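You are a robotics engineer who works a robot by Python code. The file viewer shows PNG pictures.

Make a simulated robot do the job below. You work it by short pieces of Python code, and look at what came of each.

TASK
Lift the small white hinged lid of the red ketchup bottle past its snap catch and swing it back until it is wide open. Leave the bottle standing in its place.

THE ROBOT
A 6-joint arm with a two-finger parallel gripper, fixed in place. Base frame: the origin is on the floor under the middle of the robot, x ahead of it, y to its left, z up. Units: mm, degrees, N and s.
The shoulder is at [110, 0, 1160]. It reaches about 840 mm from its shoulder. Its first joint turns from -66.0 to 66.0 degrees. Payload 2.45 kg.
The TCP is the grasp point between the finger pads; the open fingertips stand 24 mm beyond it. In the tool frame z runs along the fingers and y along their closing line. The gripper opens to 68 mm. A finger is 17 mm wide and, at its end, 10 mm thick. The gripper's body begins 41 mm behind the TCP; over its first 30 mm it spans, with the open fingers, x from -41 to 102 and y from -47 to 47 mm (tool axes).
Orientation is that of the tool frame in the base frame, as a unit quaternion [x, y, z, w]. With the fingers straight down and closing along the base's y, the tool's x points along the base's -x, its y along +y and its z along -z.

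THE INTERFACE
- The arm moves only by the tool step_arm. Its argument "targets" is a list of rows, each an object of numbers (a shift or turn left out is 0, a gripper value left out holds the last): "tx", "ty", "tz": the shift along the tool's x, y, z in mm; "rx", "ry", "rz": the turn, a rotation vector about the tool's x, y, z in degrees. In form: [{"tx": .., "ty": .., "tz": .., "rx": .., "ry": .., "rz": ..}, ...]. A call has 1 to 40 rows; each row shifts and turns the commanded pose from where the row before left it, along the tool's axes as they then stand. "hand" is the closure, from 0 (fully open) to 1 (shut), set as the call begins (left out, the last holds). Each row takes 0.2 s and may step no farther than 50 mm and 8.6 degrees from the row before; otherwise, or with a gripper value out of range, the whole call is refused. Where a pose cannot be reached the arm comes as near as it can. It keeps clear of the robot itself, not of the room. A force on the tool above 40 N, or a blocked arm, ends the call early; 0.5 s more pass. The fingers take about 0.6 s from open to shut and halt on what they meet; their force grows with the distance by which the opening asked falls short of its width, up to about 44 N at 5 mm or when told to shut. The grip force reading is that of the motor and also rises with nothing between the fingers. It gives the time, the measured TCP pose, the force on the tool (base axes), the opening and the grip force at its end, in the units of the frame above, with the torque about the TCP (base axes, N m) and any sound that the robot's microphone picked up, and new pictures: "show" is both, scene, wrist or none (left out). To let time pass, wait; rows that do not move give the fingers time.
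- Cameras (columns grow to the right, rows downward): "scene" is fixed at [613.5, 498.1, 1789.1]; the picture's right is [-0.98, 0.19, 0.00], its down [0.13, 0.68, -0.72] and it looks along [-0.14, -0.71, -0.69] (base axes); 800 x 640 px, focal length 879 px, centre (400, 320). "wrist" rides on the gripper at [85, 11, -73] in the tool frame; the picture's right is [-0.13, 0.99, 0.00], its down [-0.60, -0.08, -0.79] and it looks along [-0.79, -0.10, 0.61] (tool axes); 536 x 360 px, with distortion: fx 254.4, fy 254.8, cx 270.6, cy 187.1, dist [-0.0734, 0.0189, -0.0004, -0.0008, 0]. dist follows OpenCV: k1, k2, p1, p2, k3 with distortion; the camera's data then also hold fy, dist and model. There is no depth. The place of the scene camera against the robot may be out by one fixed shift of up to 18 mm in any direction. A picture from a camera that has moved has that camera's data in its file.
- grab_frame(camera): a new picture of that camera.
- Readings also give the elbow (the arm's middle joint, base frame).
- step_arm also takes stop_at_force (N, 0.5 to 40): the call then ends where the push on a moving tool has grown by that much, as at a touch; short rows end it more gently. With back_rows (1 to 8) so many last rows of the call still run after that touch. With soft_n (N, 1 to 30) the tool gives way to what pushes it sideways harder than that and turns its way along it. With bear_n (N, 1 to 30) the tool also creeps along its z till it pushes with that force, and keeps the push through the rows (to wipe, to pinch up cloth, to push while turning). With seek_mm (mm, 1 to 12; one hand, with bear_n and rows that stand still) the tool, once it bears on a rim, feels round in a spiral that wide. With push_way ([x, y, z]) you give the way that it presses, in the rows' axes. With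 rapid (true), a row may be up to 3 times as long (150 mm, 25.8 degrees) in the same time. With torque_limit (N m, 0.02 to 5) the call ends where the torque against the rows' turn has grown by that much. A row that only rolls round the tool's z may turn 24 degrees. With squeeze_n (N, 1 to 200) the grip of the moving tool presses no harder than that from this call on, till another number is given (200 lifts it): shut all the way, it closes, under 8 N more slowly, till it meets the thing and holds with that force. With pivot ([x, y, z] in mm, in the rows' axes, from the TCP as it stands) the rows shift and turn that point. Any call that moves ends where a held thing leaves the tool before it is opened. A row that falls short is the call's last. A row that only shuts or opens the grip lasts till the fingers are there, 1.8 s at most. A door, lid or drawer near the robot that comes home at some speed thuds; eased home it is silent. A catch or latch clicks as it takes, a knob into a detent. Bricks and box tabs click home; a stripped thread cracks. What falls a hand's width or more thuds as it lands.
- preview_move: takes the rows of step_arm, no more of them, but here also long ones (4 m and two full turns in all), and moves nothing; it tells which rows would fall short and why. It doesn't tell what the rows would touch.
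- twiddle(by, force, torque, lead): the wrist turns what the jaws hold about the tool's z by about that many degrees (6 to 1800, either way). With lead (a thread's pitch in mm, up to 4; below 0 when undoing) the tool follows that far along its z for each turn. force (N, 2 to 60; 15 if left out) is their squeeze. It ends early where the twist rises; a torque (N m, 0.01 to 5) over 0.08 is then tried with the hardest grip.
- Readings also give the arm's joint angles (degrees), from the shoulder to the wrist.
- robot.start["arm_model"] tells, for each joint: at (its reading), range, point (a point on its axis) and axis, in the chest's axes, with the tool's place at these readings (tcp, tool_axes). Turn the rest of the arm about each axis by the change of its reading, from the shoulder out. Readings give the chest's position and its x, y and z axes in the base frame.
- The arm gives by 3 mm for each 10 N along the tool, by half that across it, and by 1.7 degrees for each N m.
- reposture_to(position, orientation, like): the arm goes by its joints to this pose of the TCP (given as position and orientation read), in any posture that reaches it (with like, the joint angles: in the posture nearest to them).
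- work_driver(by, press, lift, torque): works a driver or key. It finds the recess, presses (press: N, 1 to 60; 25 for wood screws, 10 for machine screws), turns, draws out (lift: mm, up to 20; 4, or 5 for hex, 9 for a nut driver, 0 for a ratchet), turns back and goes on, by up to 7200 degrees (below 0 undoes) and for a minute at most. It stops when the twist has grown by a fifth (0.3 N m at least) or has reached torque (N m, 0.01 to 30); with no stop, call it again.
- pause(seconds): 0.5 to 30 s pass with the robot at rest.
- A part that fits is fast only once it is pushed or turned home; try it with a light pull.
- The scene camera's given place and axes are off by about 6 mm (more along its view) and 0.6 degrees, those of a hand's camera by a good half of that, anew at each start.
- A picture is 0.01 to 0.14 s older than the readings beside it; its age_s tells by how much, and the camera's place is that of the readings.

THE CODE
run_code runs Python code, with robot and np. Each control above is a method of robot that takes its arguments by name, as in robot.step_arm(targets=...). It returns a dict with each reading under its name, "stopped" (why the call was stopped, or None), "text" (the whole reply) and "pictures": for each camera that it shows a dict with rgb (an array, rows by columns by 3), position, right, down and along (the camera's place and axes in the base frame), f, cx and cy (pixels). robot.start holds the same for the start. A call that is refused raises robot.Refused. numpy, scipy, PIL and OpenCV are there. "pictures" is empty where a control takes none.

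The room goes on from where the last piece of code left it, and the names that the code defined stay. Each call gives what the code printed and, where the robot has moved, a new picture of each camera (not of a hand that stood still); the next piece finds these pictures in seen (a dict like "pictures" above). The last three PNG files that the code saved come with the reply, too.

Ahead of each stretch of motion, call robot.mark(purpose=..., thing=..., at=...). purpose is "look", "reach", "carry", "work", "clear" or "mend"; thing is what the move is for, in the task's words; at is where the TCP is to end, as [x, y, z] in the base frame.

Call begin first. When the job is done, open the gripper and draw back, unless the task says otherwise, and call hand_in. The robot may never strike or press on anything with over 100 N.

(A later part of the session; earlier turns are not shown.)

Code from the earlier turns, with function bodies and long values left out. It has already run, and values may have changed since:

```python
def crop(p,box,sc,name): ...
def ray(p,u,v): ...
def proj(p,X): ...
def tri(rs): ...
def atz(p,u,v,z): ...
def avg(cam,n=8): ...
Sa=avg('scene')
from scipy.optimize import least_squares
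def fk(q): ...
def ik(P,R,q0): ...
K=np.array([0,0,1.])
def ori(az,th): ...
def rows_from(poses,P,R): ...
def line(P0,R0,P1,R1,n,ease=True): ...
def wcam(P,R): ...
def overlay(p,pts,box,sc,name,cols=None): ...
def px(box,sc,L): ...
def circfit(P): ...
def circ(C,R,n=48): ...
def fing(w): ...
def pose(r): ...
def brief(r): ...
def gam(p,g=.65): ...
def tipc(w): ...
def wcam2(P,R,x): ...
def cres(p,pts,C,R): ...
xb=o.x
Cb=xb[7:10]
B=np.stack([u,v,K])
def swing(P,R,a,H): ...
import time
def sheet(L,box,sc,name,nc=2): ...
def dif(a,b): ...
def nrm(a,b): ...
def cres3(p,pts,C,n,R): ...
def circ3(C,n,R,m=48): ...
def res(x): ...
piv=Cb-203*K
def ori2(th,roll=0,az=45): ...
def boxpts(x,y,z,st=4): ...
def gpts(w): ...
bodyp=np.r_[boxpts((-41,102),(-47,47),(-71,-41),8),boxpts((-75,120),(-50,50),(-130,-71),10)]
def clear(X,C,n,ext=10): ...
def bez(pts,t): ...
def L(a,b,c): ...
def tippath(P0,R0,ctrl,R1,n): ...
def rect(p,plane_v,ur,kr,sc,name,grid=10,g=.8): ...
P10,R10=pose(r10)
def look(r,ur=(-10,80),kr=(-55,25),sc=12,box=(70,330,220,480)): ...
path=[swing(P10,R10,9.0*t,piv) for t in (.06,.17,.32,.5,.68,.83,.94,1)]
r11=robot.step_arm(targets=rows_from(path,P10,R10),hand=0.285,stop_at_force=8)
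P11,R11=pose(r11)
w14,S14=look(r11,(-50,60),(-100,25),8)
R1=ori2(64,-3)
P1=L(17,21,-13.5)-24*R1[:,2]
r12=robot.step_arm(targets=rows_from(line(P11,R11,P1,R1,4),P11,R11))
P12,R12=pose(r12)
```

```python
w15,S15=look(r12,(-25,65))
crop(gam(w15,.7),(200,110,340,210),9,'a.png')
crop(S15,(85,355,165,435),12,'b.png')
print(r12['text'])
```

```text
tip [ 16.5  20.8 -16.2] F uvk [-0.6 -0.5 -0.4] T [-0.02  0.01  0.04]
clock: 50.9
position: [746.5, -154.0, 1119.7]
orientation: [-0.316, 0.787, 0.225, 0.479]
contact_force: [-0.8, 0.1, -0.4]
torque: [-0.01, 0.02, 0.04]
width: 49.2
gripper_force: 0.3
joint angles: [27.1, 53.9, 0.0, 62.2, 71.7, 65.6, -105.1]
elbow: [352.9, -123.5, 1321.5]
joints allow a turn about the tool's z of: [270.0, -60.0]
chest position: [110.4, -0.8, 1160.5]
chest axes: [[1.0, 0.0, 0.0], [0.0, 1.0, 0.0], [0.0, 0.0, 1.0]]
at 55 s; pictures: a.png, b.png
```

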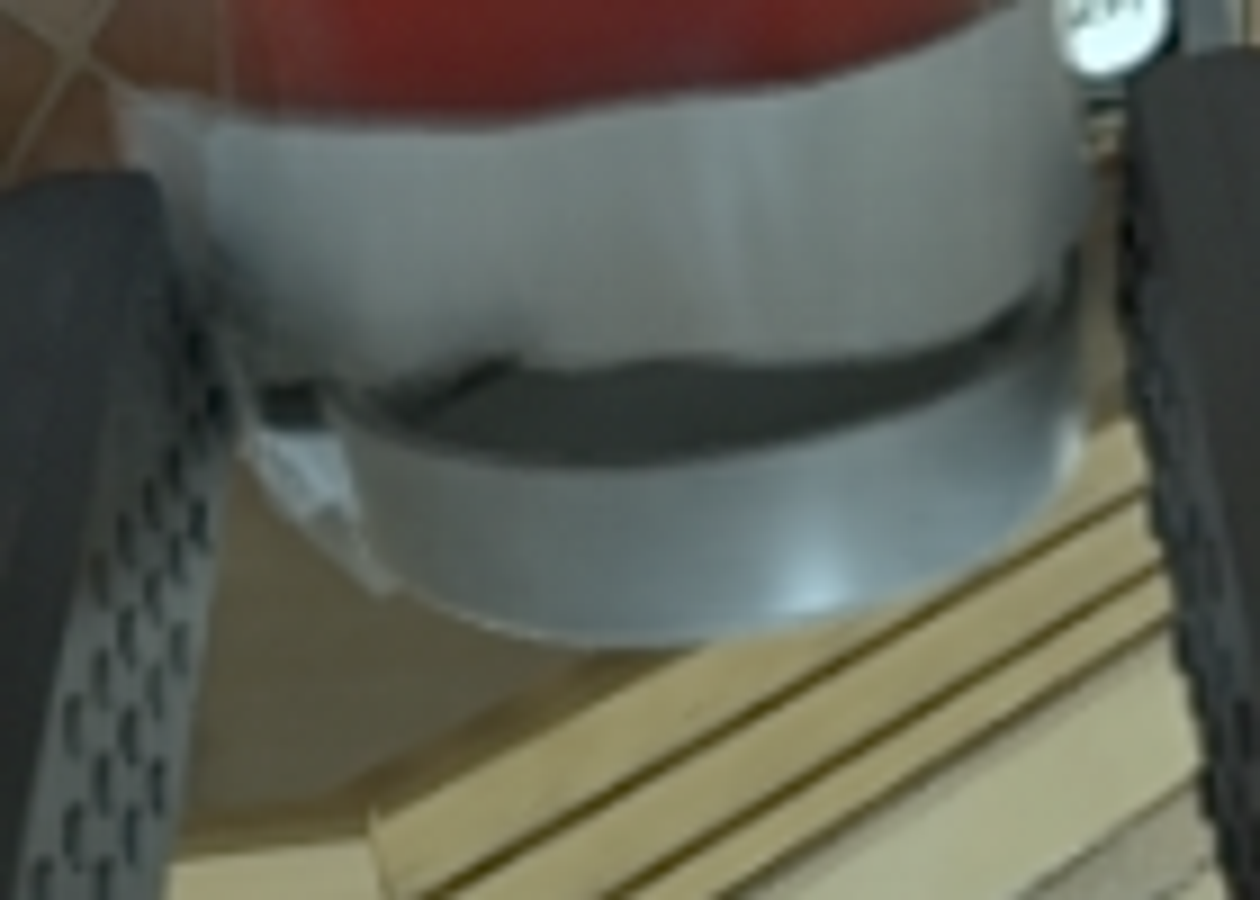

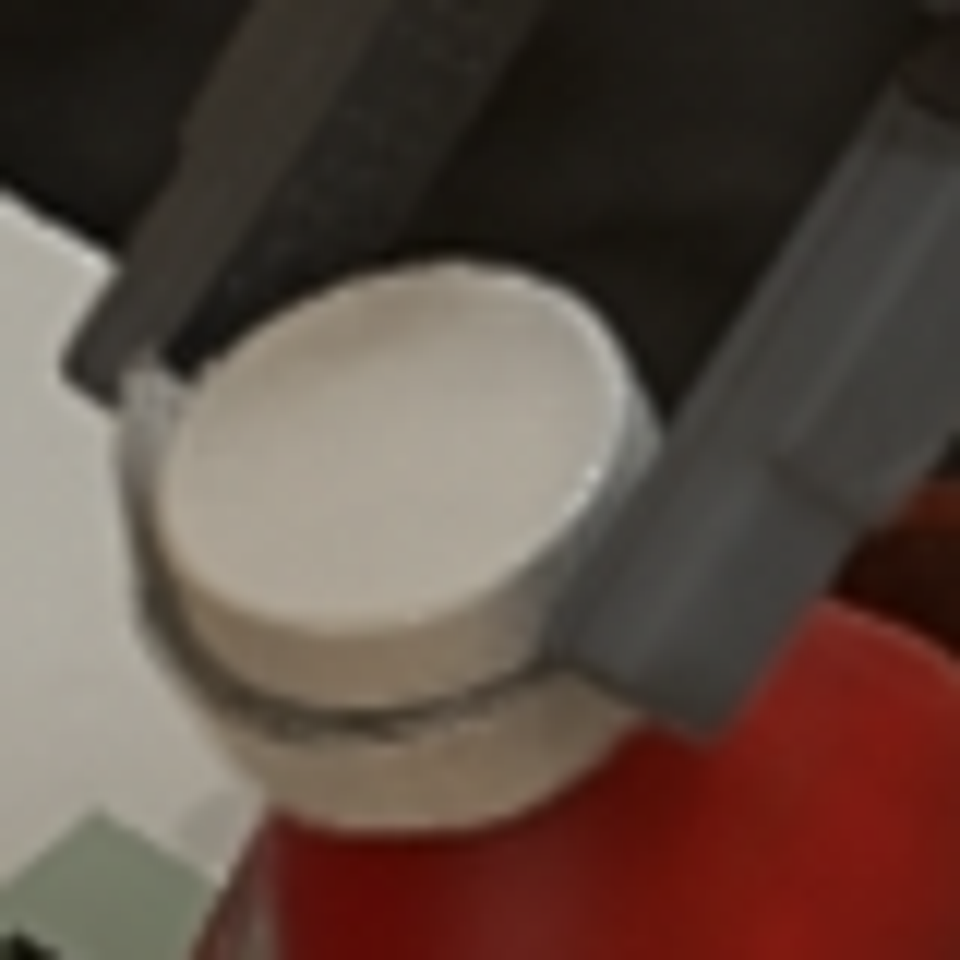

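```python
def circres(p,pts,C,n,R):
    Q=proj(p,circ3(C,n,R,720))
    return np.array([np.linalg.norm(Q-q,axis=1).min() for q in pts])*np.linalg.norm(C-p['position'])/p['f']
ps=px((85,355),12,[(160,500),(200,590),(330,635),(470,605),(580,510),(622,400),(570,295),(450,260),(300,310),(200,400)])
pwt=px((200,110),9,[(400,585),(500,630),(620,648),(760,635),(900,597),(1020,525)])
pwb=px((200,110),9,[(400,440),(500,463),(600,470),(750,450),(900,402),(1000,345)])
def res(x):
    n=nrm(*x[3:5]);return np.r_[cres3(S15,ps,x[:3],n,x[5]),circres(w15,pwt,x[:3],n,x[5]),circres(w15,pwb,x[:3]-x[6]*n,n,x[5])]
o=least_squares(res,np.r_[L(17,8,-3),0,0,20,9]);print(B@(o.x[:3]-Cb),np.degrees(np.arctan(o.x[3:5])),o.x[5:],o.fun.round(1))
Cl=o.x[:3];nl=nrm(*o.x[3:5])
cs=[circ3(Cl-h*nl,nl,20) for h in(0,o.x[6],25.4)]
overlay(gam(w15,.7),cs,(200,100,340,210),9,'a.png');overlay(S15,cs,(85,355,165,435),12,'b.png')
t,e=tri([ray(S15,*px((85,355),12,[(145,365)])[0]),ray(w15,*px((200,110),9,[(270,480)])[0])]);print(B@(t-Cb),e)
```

```text
[17.83982726 15.41174482 -3.88739485] [4.26692814 3.64928251] [20.19831479  9.95700336] [-0.2 -0.6  0.1  0.7 -0.5 -0.8  0.3  1.8  1.1  0.1  2.2  1.1  0.4  0.2  0.1  0.6  0.6  0.   0.4  0.2  0.1  0. ]
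[41.88685858 21.162105   -4.07910776] [np.float64(1.1351460507982303), np.float64(1.1351460507982298)]
at 55 s; pictures: a.png, b.png
```

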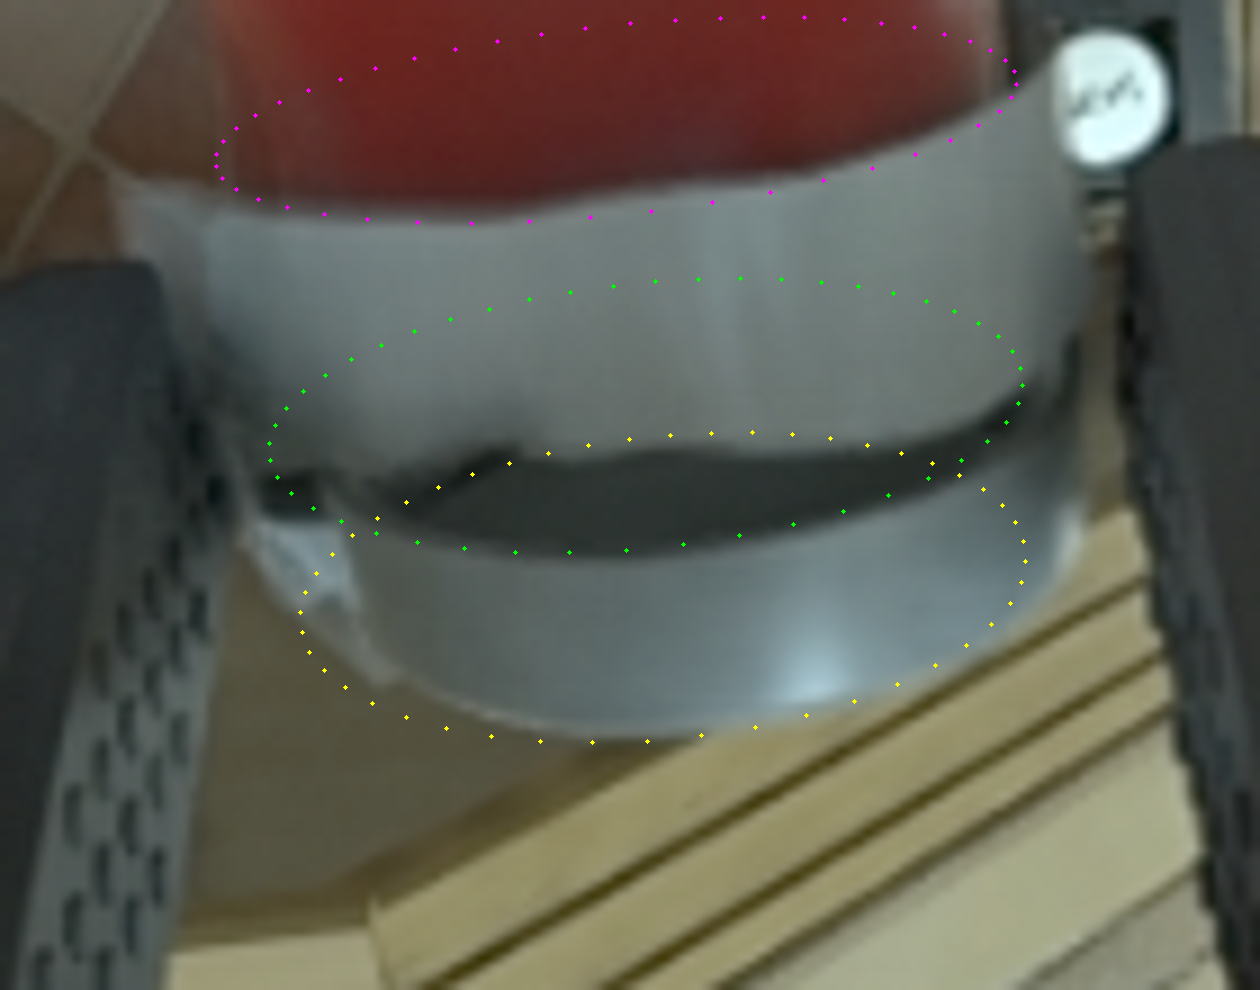

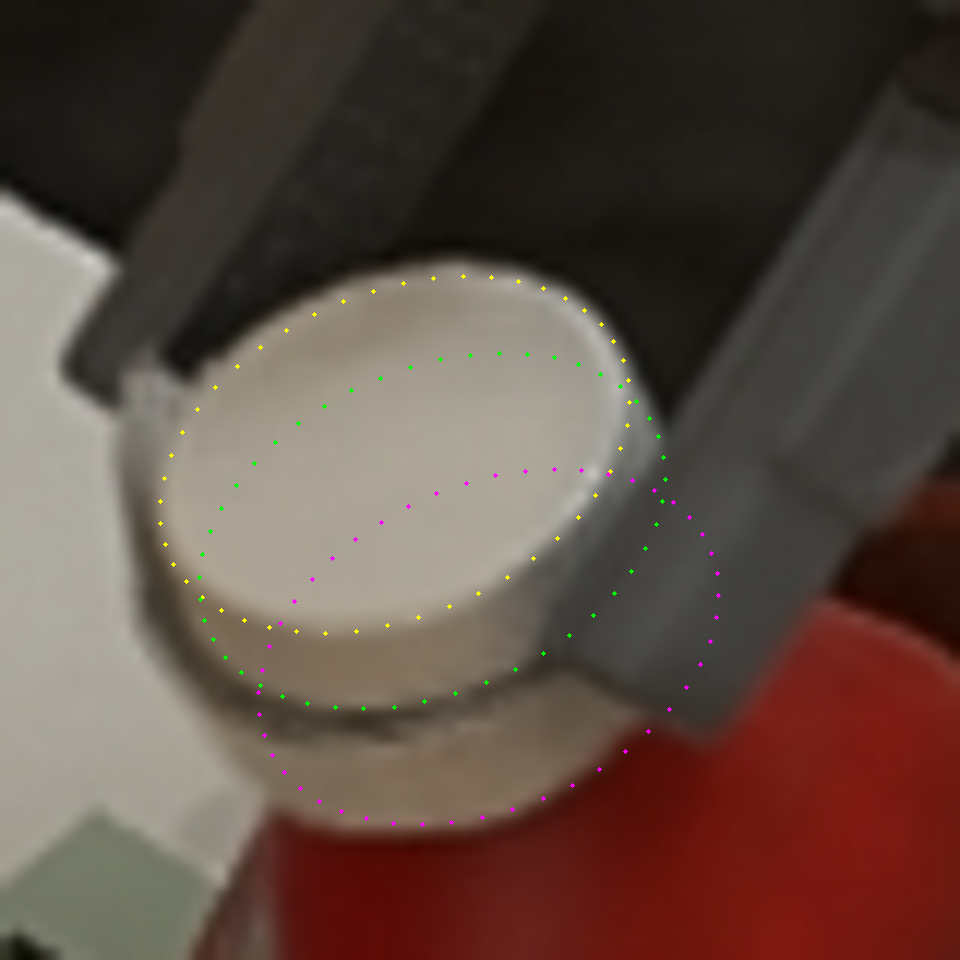

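```python
R1=ori2(70,-2);P1=L(18,22.5,-5.5)-24*R1[:,2]
print(clear(P1+bodyp@R1.T,Cl,K))
robot.mark(purpose='reach',thing='white hinged lid of the ketchup bottle',at=[float(x) for x in P1.round()])
r13=robot.step_arm(targets=rows_from(line(P12,R12,P1,R1,5),P12,R12),hand=0.14)
brief(r13);P13,R13=pose(r13)
def look(r,ur=(-25,65),kr=(-55,25),sc=12,box=(70,330,220,480),pv=14):
    P,R=pose(r);W=avg('wrist',1);S=avg('scene',1)
    w=wcam2(P,R,xb[:6]);w['rgb']=W['rgb'];S['position']=Sa['position']+xb[13:16]
    rect(w,pv,ur,kr,sc,'a.png',g=.7);crop(gam(S,.8),box,7,'b.png')
    print('tip',(B@(P+24*R[:,2]-Cb)).round(1),'F uvk',(B@r['contact_force']).round(1),'T',(B@r['torque']).round(2))
    return w,S
time.sleep(1)
w16,S16=look(r13)
```

```text
(np.float64(30.649412355380118), np.float64(12.896067578897476))
{'stopped': None, 'clock': 56.1, 'position': [747.9, -153.4, 1130.0], 'orientation': [-0.302, 0.762, 0.232, 0.524], 'contact_force': [1.4, -1.6, 2.1], 'torque': [-0.06, -0.1, -0.02], 'width': 58.1, 'gripper_force': 1.3, 'joint angles': [27.6, 53.4, 0.0, 64.5, 78.9, 66.3, -110.3], "joints allow a turn about the tool's z of": [280.0, -60.0]}
tip [17.7 23.3 -3.6] F uvk [ 2.1 -0.1  2.1] T [ 0.03 -0.11 -0.02]
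at 57 s; pictures: scene, wrist, a.png, b.png
```

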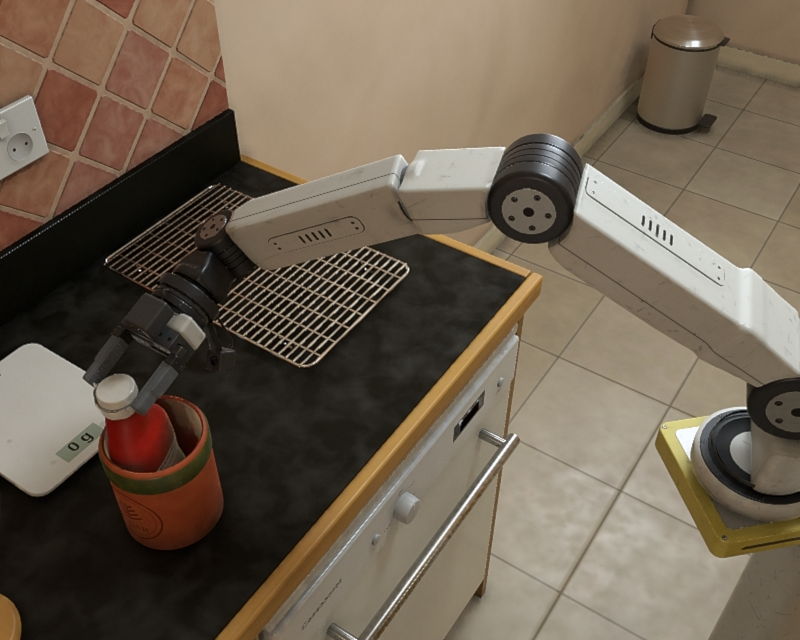

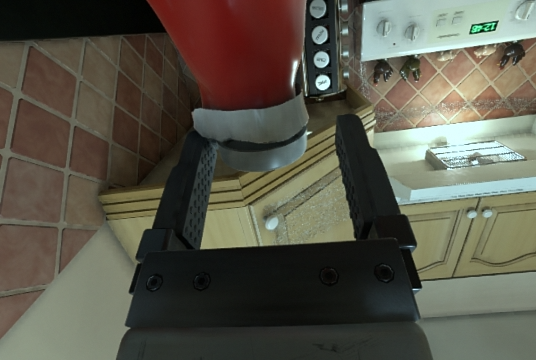

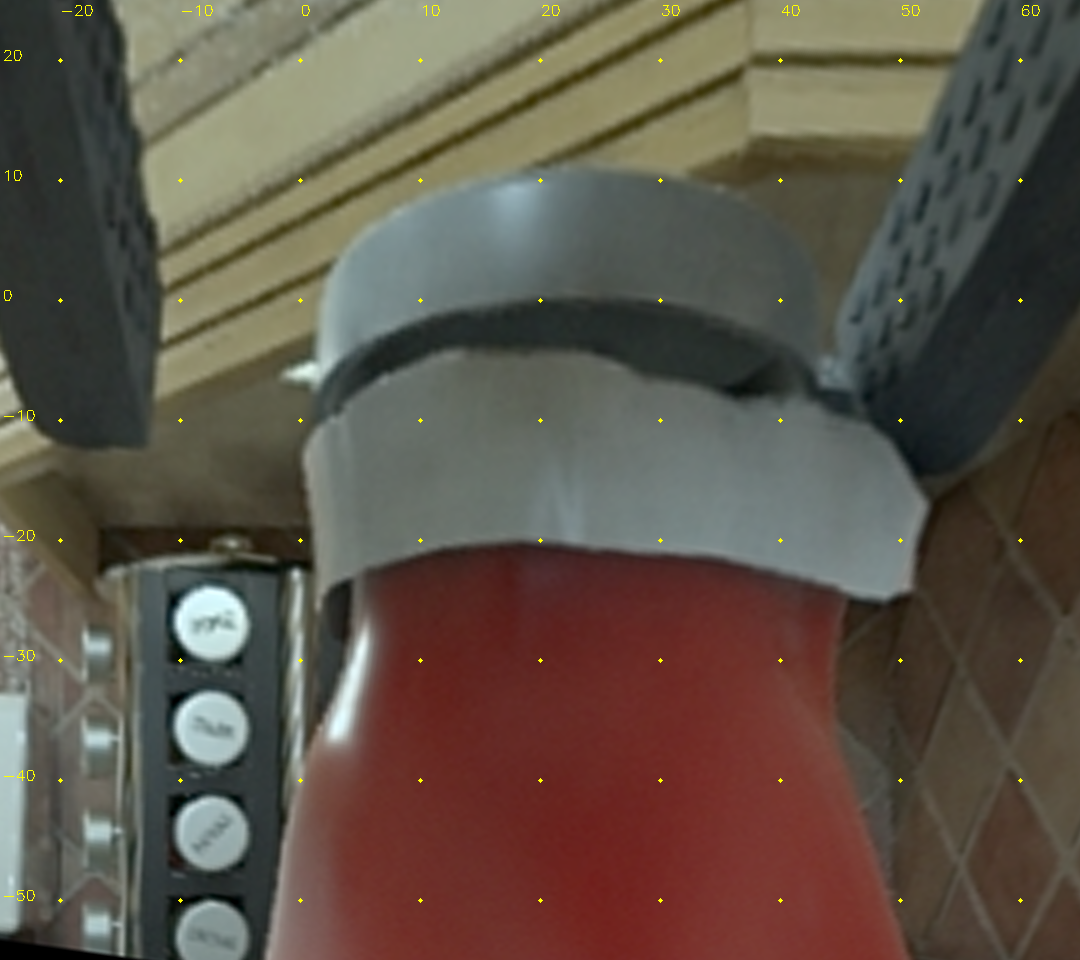

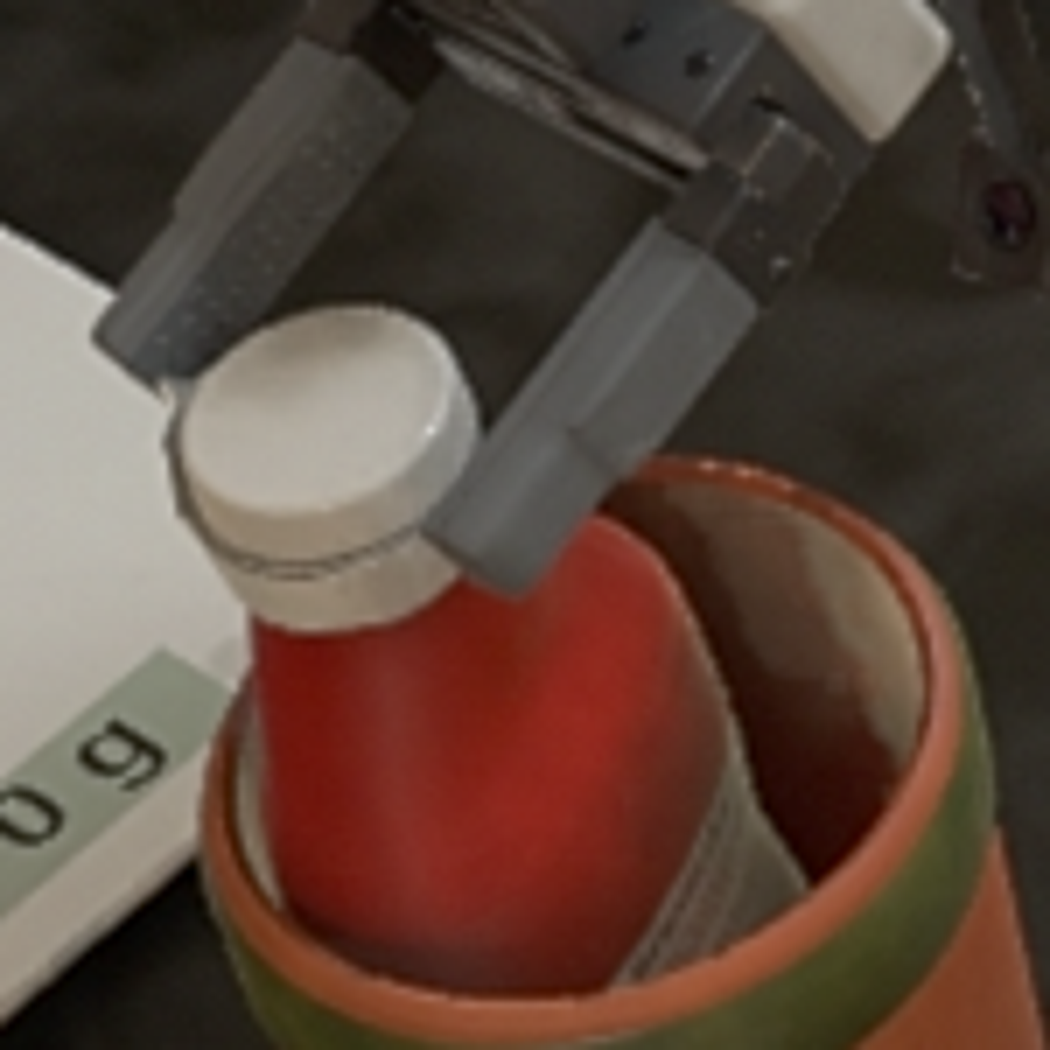

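```python
P1=L(20.5,29,-6)-24*R13[:,2]
robot.mark(purpose='work',thing='white hinged lid of the ketchup bottle',at=[float(x) for x in P1.round()])
r14=robot.step_arm(targets=rows_from(line(P13,R13,P1,R13,2),P13,R13)+[{},{},{}],hand=1,squeeze_n=16)
brief(r14);P14,R14=pose(r14)
w17,S17=look(r14,pv=17)
```

```text
{'stopped': None, 'clock': 58.7, 'position': [753.1, -152.0, 1126.8], 'orientation': [-0.303, 0.761, 0.231, 0.525], 'contact_force': [0.4, -1.9, 1.2], 'mean force': [2.24, -3.27, 4.07], 'torque': [-0.03, -0.06, -0.09], 'width': 40.5, 'gripper_force': 0.5, 'joint angles': [27.2, 54.6, 0.0, 62.9, 79.0, 66.0, -109.9], "joints allow a turn about the tool's z of": [280.0, -60.0]}
tip [20.4 27.9 -6.8] F uvk [ 1.6 -1.1  1.2] T [ 0.02 -0.06 -0.09]
at 59 s; pictures: scene, wrist, a.png, b.png
```

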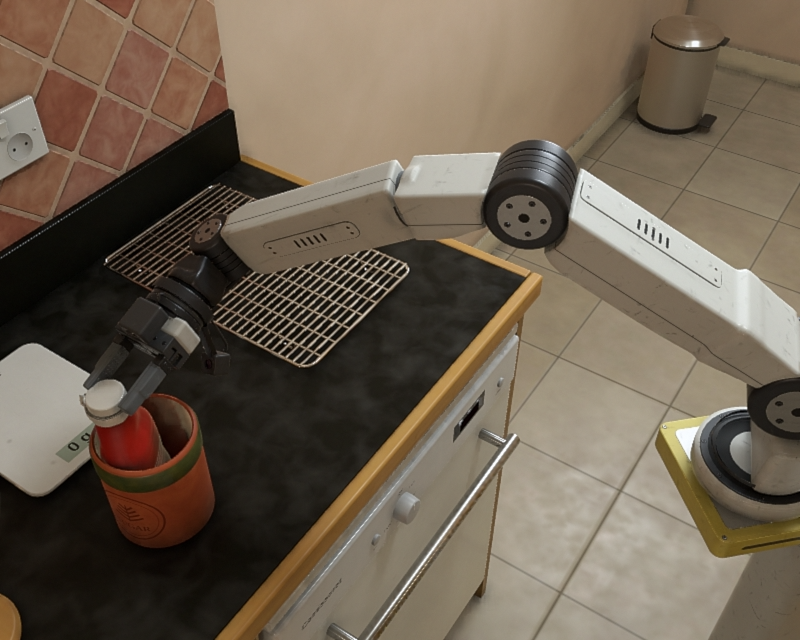

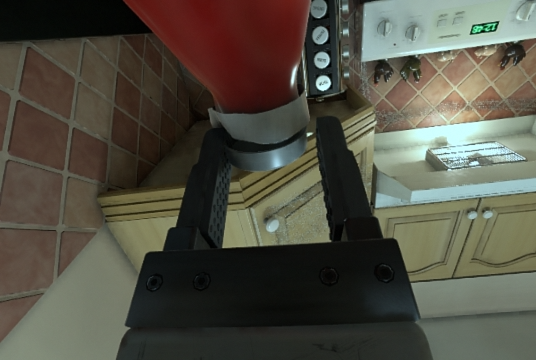

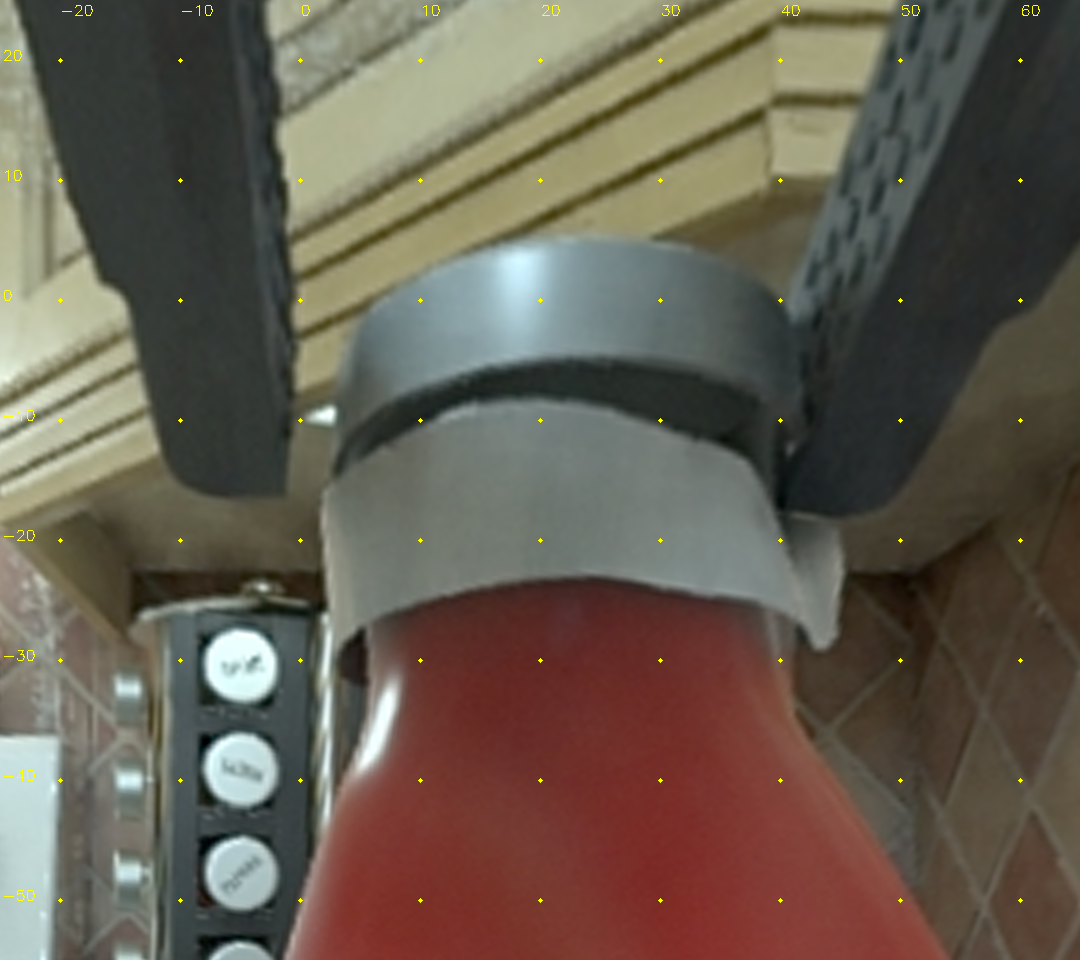

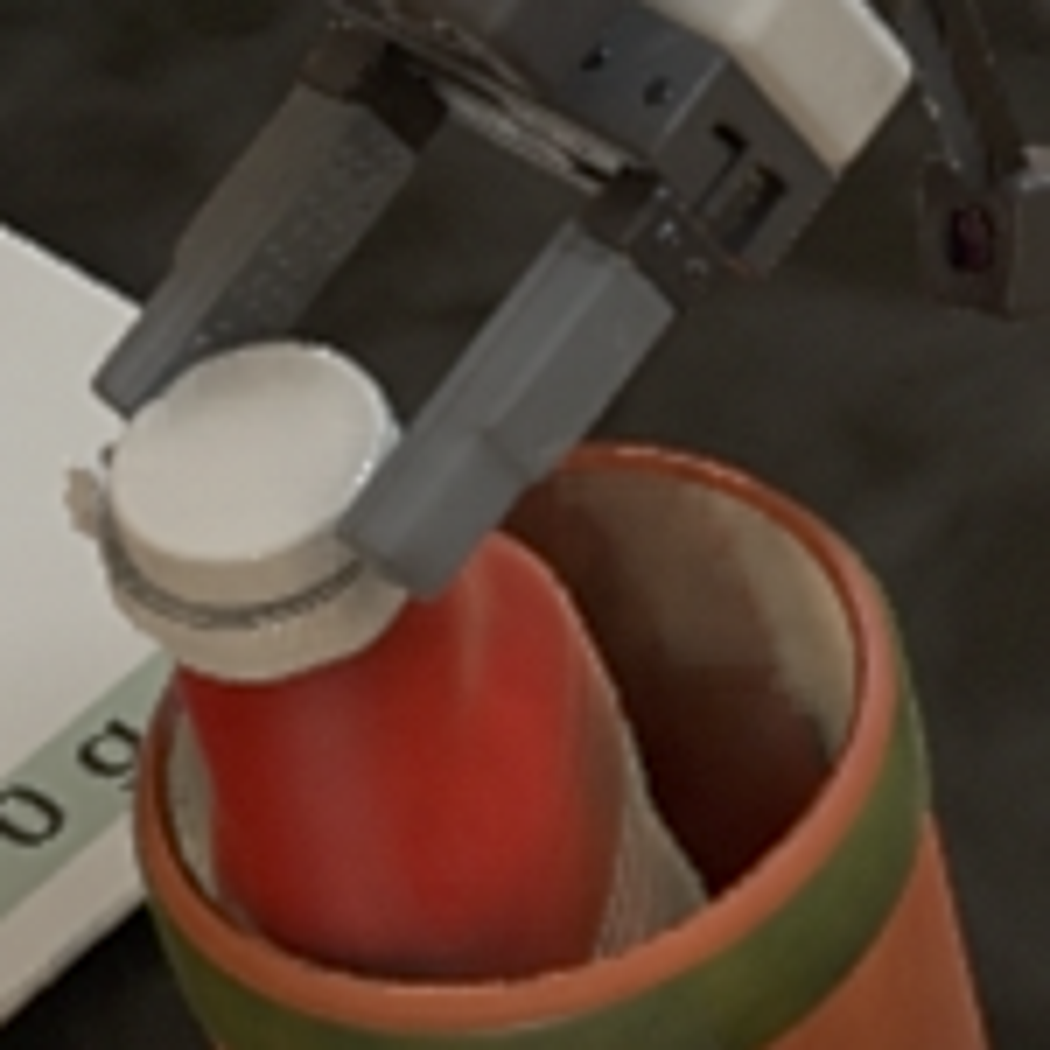

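```python
robot.mark(purpose='mend',thing='red ketchup bottle',at=[float(x) for x in (P14+14*K).round()])
r15=robot.step_arm(targets=[{}]+rows_from(line(P14,R14,P14+14*K,R14,3),P14,R14),hand=0,squeeze_n=200)
print(r15['text']);P15,R15=pose(r15)
w18,S18=look(r15,(-20,80),(-60,25),11,(50,340,230,560),pv=28)
crop(gam(S18,.8),(50,340,230,560),5,'b.png')
```

```text
clock: 60.3
position: [754.3, -151.8, 1140.5]
orientation: [-0.303, 0.761, 0.232, 0.526]
contact_force: [0.4, 0.7, -0.6]
torque: [0.02, 0.01, -0.01]
width: 67.7
gripper_force: 0.0
joint angles: [27.1, 53.4, 0.0, 62.7, 78.5, 66.3, -108.5]
elbow: [350.5, -123.9, 1327.3]
joints allow a turn about the tool's z of: [280.0, -60.0]
chest position: [110.4, -0.8, 1160.5]
chest axes: [[1.0, 0.0, 0.0], [0.0, 1.0, 0.0], [0.0, 0.0, 1.0]]
tip [21.1 28.9  7. ] F uvk [-0.2  0.8 -0.6] T [ 0.01  0.02 -0.01]
at 60 s; pictures: scene, wrist, a.png, b.png
```

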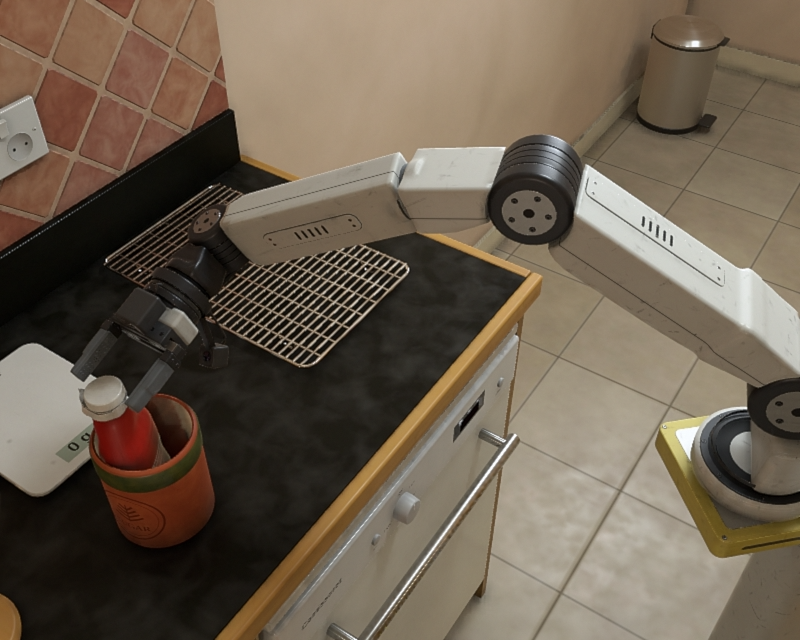

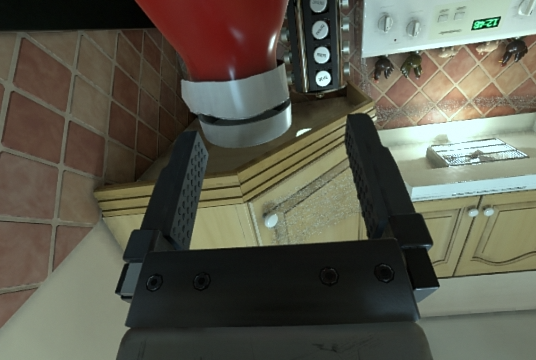

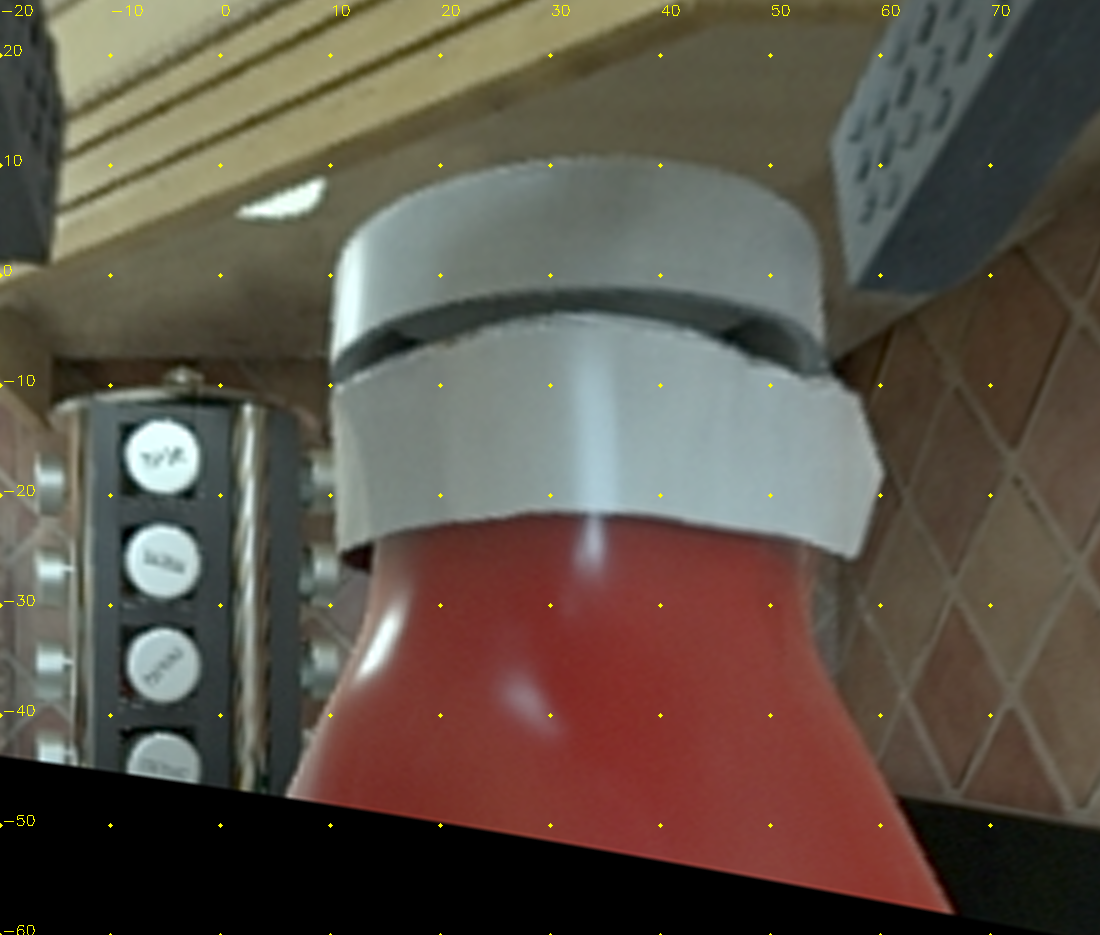

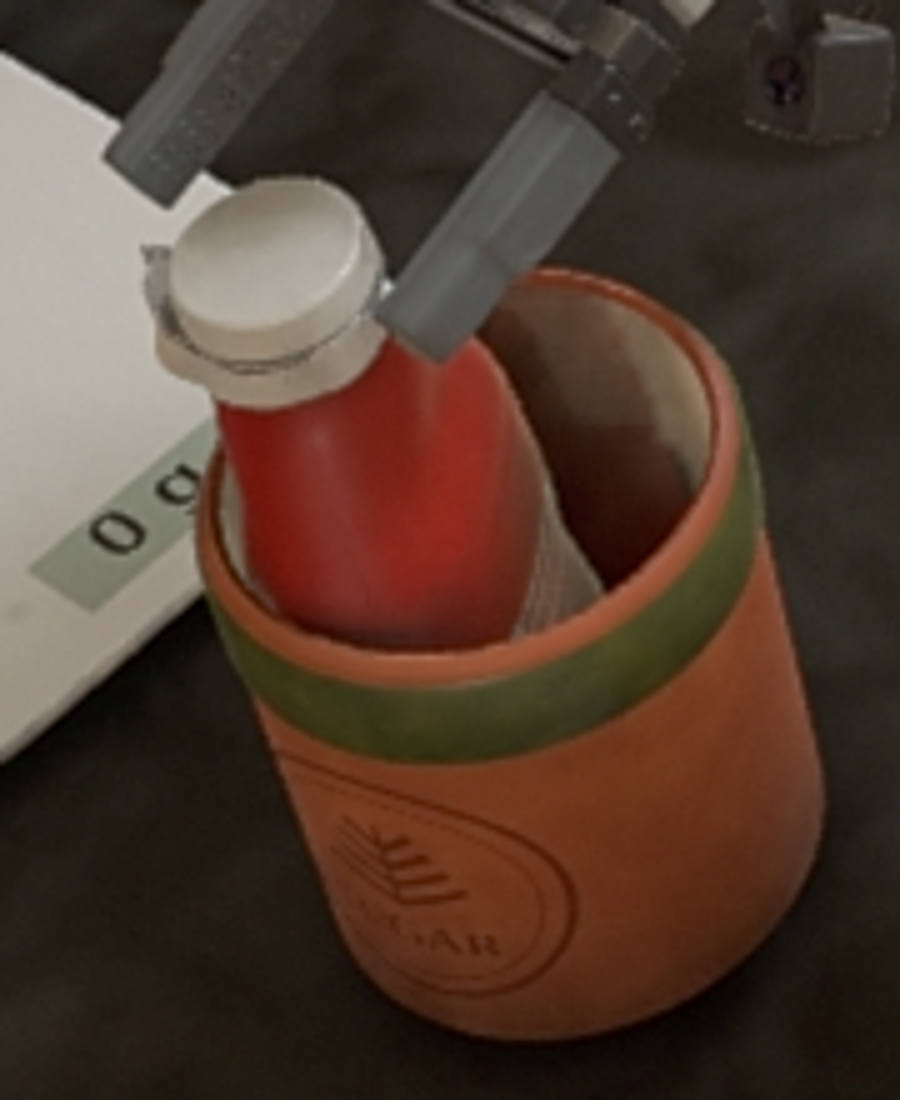

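```python
W18=avg('wrist',10);S18=avg('scene',8);S18['position']=Sa['position']+xb[13:16]
w18['rgb']=W18['rgb']
crop(gam(w18,.7),(165,45,310,160),9,'a.png')
crop(S18,(70,365,145,435),14,'b.png')
sheet([Sa,S18],(70,360,230,560),4.3,'c.png')
```

```text
at 62 s; pictures: a.png, b.png, c.png
```

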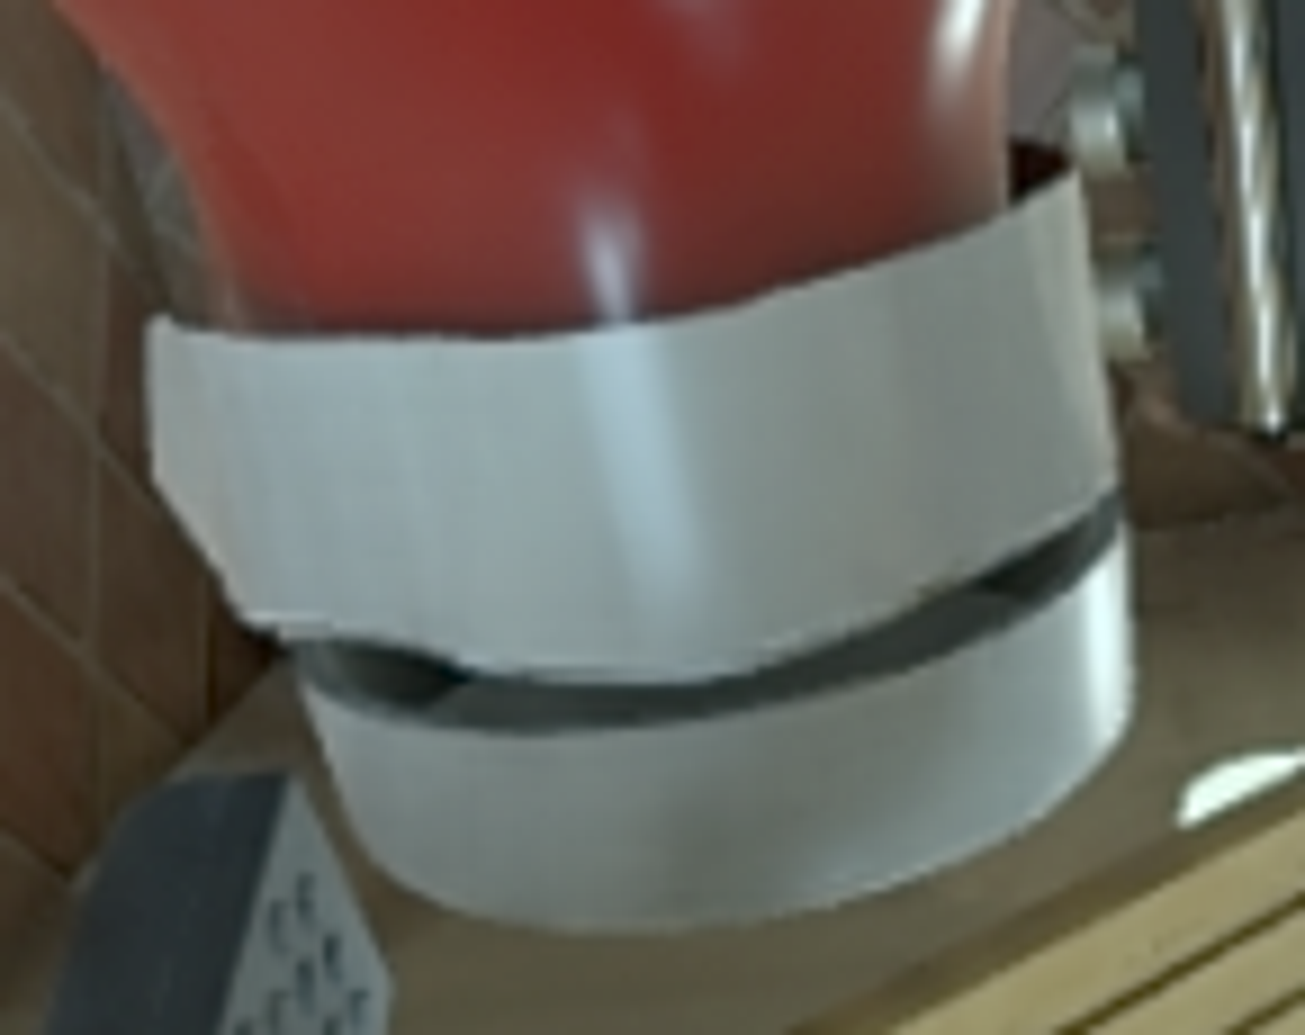

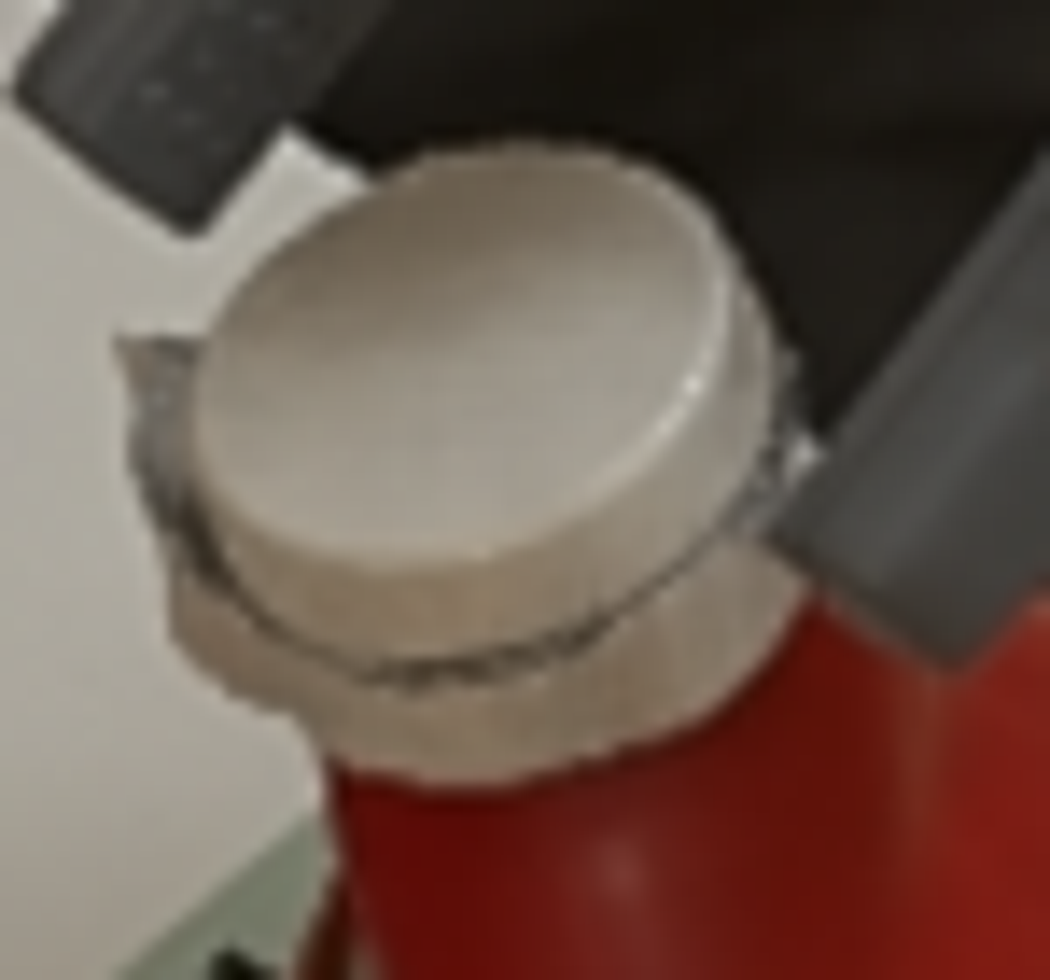

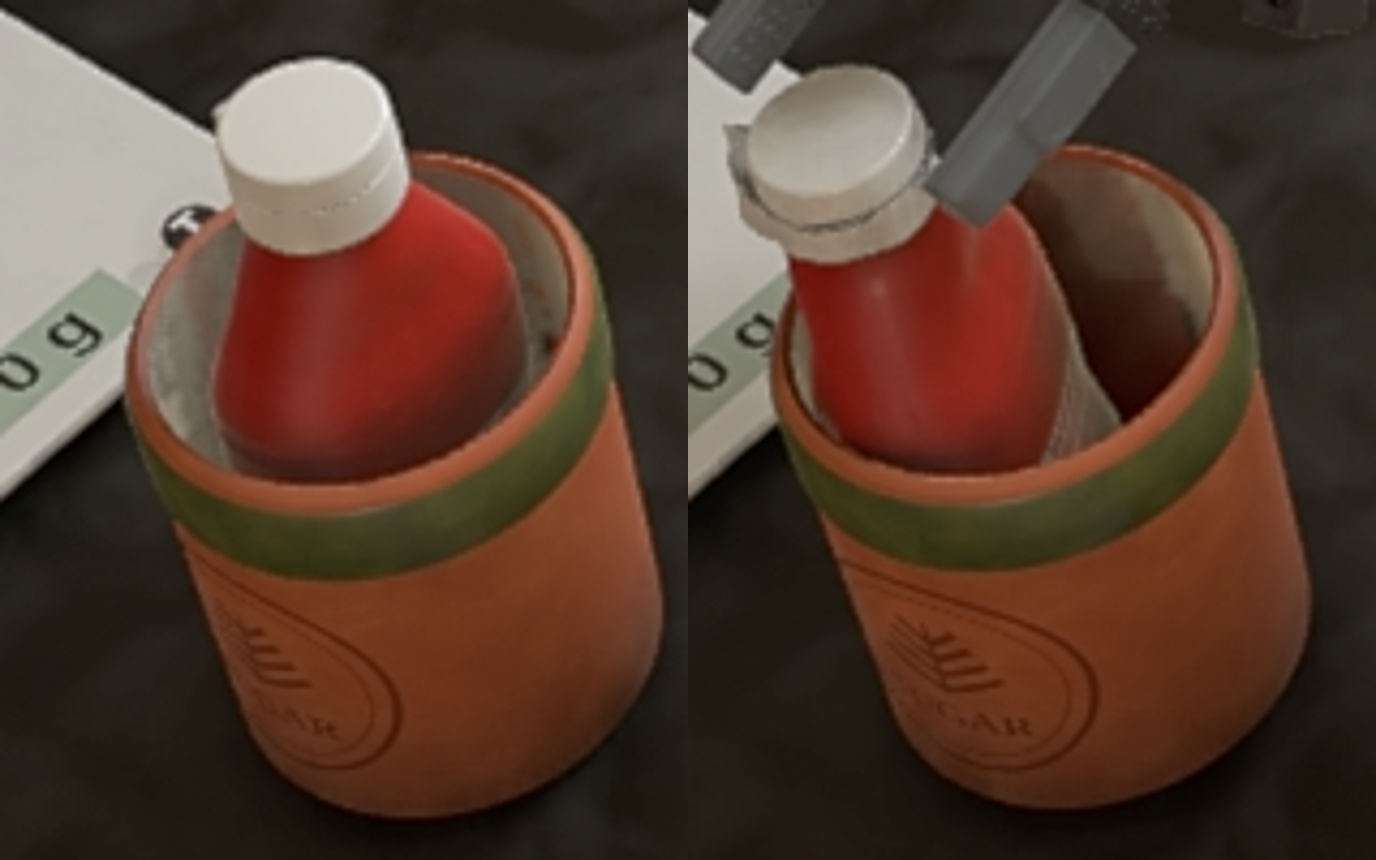

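```python
ps=px((70,365),14,[(192,410),(240,520),(390,572),(550,535),(680,420),(735,290),(680,180),(530,140),(370,185),(240,290)])
psb=px((70,365),14,[(280,635),(420,668),(580,625),(710,530),(775,400)])
pwt=px((165,45),9,[(380,865),(480,918),(620,935),(780,918),(950,862),(1080,780)])
pwb=px((165,45),9,[(330,700),(420,727),(560,735),(750,712),(950,650),(1080,565)])
def res(x):
    n=nrm(*x[3:5]);return np.r_[cres3(S18,ps,x[:3],n,x[5]),cres3(S18,psb,x[:3]-x[6]*n,n,x[5]),2*circres(w18,pwt,x[:3],n,x[5]),2*circres(w18,pwb,x[:3]-x[6]*n,n,x[5])]
o=least_squares(res,np.r_[L(30,20,-3),0,0,20,9]);print(B@(o.x[:3]-Cb),np.degrees(np.arctan(o.x[3:5])),o.x[5:],o.fun.round(1))
Cl=o.x[:3];nl=nrm(*o.x[3:5])
cs=[circ3(Cl-h*nl,nl,o.x[5]) for h in(0,o.x[6],25.4)]
overlay(gam(w18,.7),cs,(165,45,310,160),9,'a.png');overlay(S18,cs+[P15+tipc(71.5)@R15.T],(65,360,150,435),12,'b.png')
S0c=dict(Sa);S0c['position']=S18['position']
rim0=px((80,350),5,[(97,480),(645,390),(450,228),(300,645),(160,345),(520,570),(580,275),(150,590)])
rim1=px((50,340),5,[(196,520),(742,420),(550,267),(400,685),(620,610),(680,315),(250,630)])
for z in(1035,1045):
    print(z,[(B@(np.r_[circfit(np.array([atz(S0c,*p,z) for p in rr]))[0],z]-Cb)).round(1) for rr in(rim0,rim1)])
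```

```text
[31.21134324 22.80293592 -1.86902261] [1.67674612 7.75841271] [20.02426659  9.84388249] [-0.4 -0.9 -0.7 -0.2 -0.6  0.2  0.  -0.4 -0.6 -0.3  1.5  0.8  0.1  0.1 -0.   0.1  0.1  0.1  0.1  0.2  0.1  0.9  0.1  0.2  0.2  0.1  0.2]
1035 [array([ 11.4,  -6.6, -90.4]), array([ 23.4,  -2.4, -90.4])]
1045 [array([  3.9,  -1.8, -80.4]), array([ 15.7,   2.3, -80.4])]
at 62 s; pictures: a.png, b.png
```

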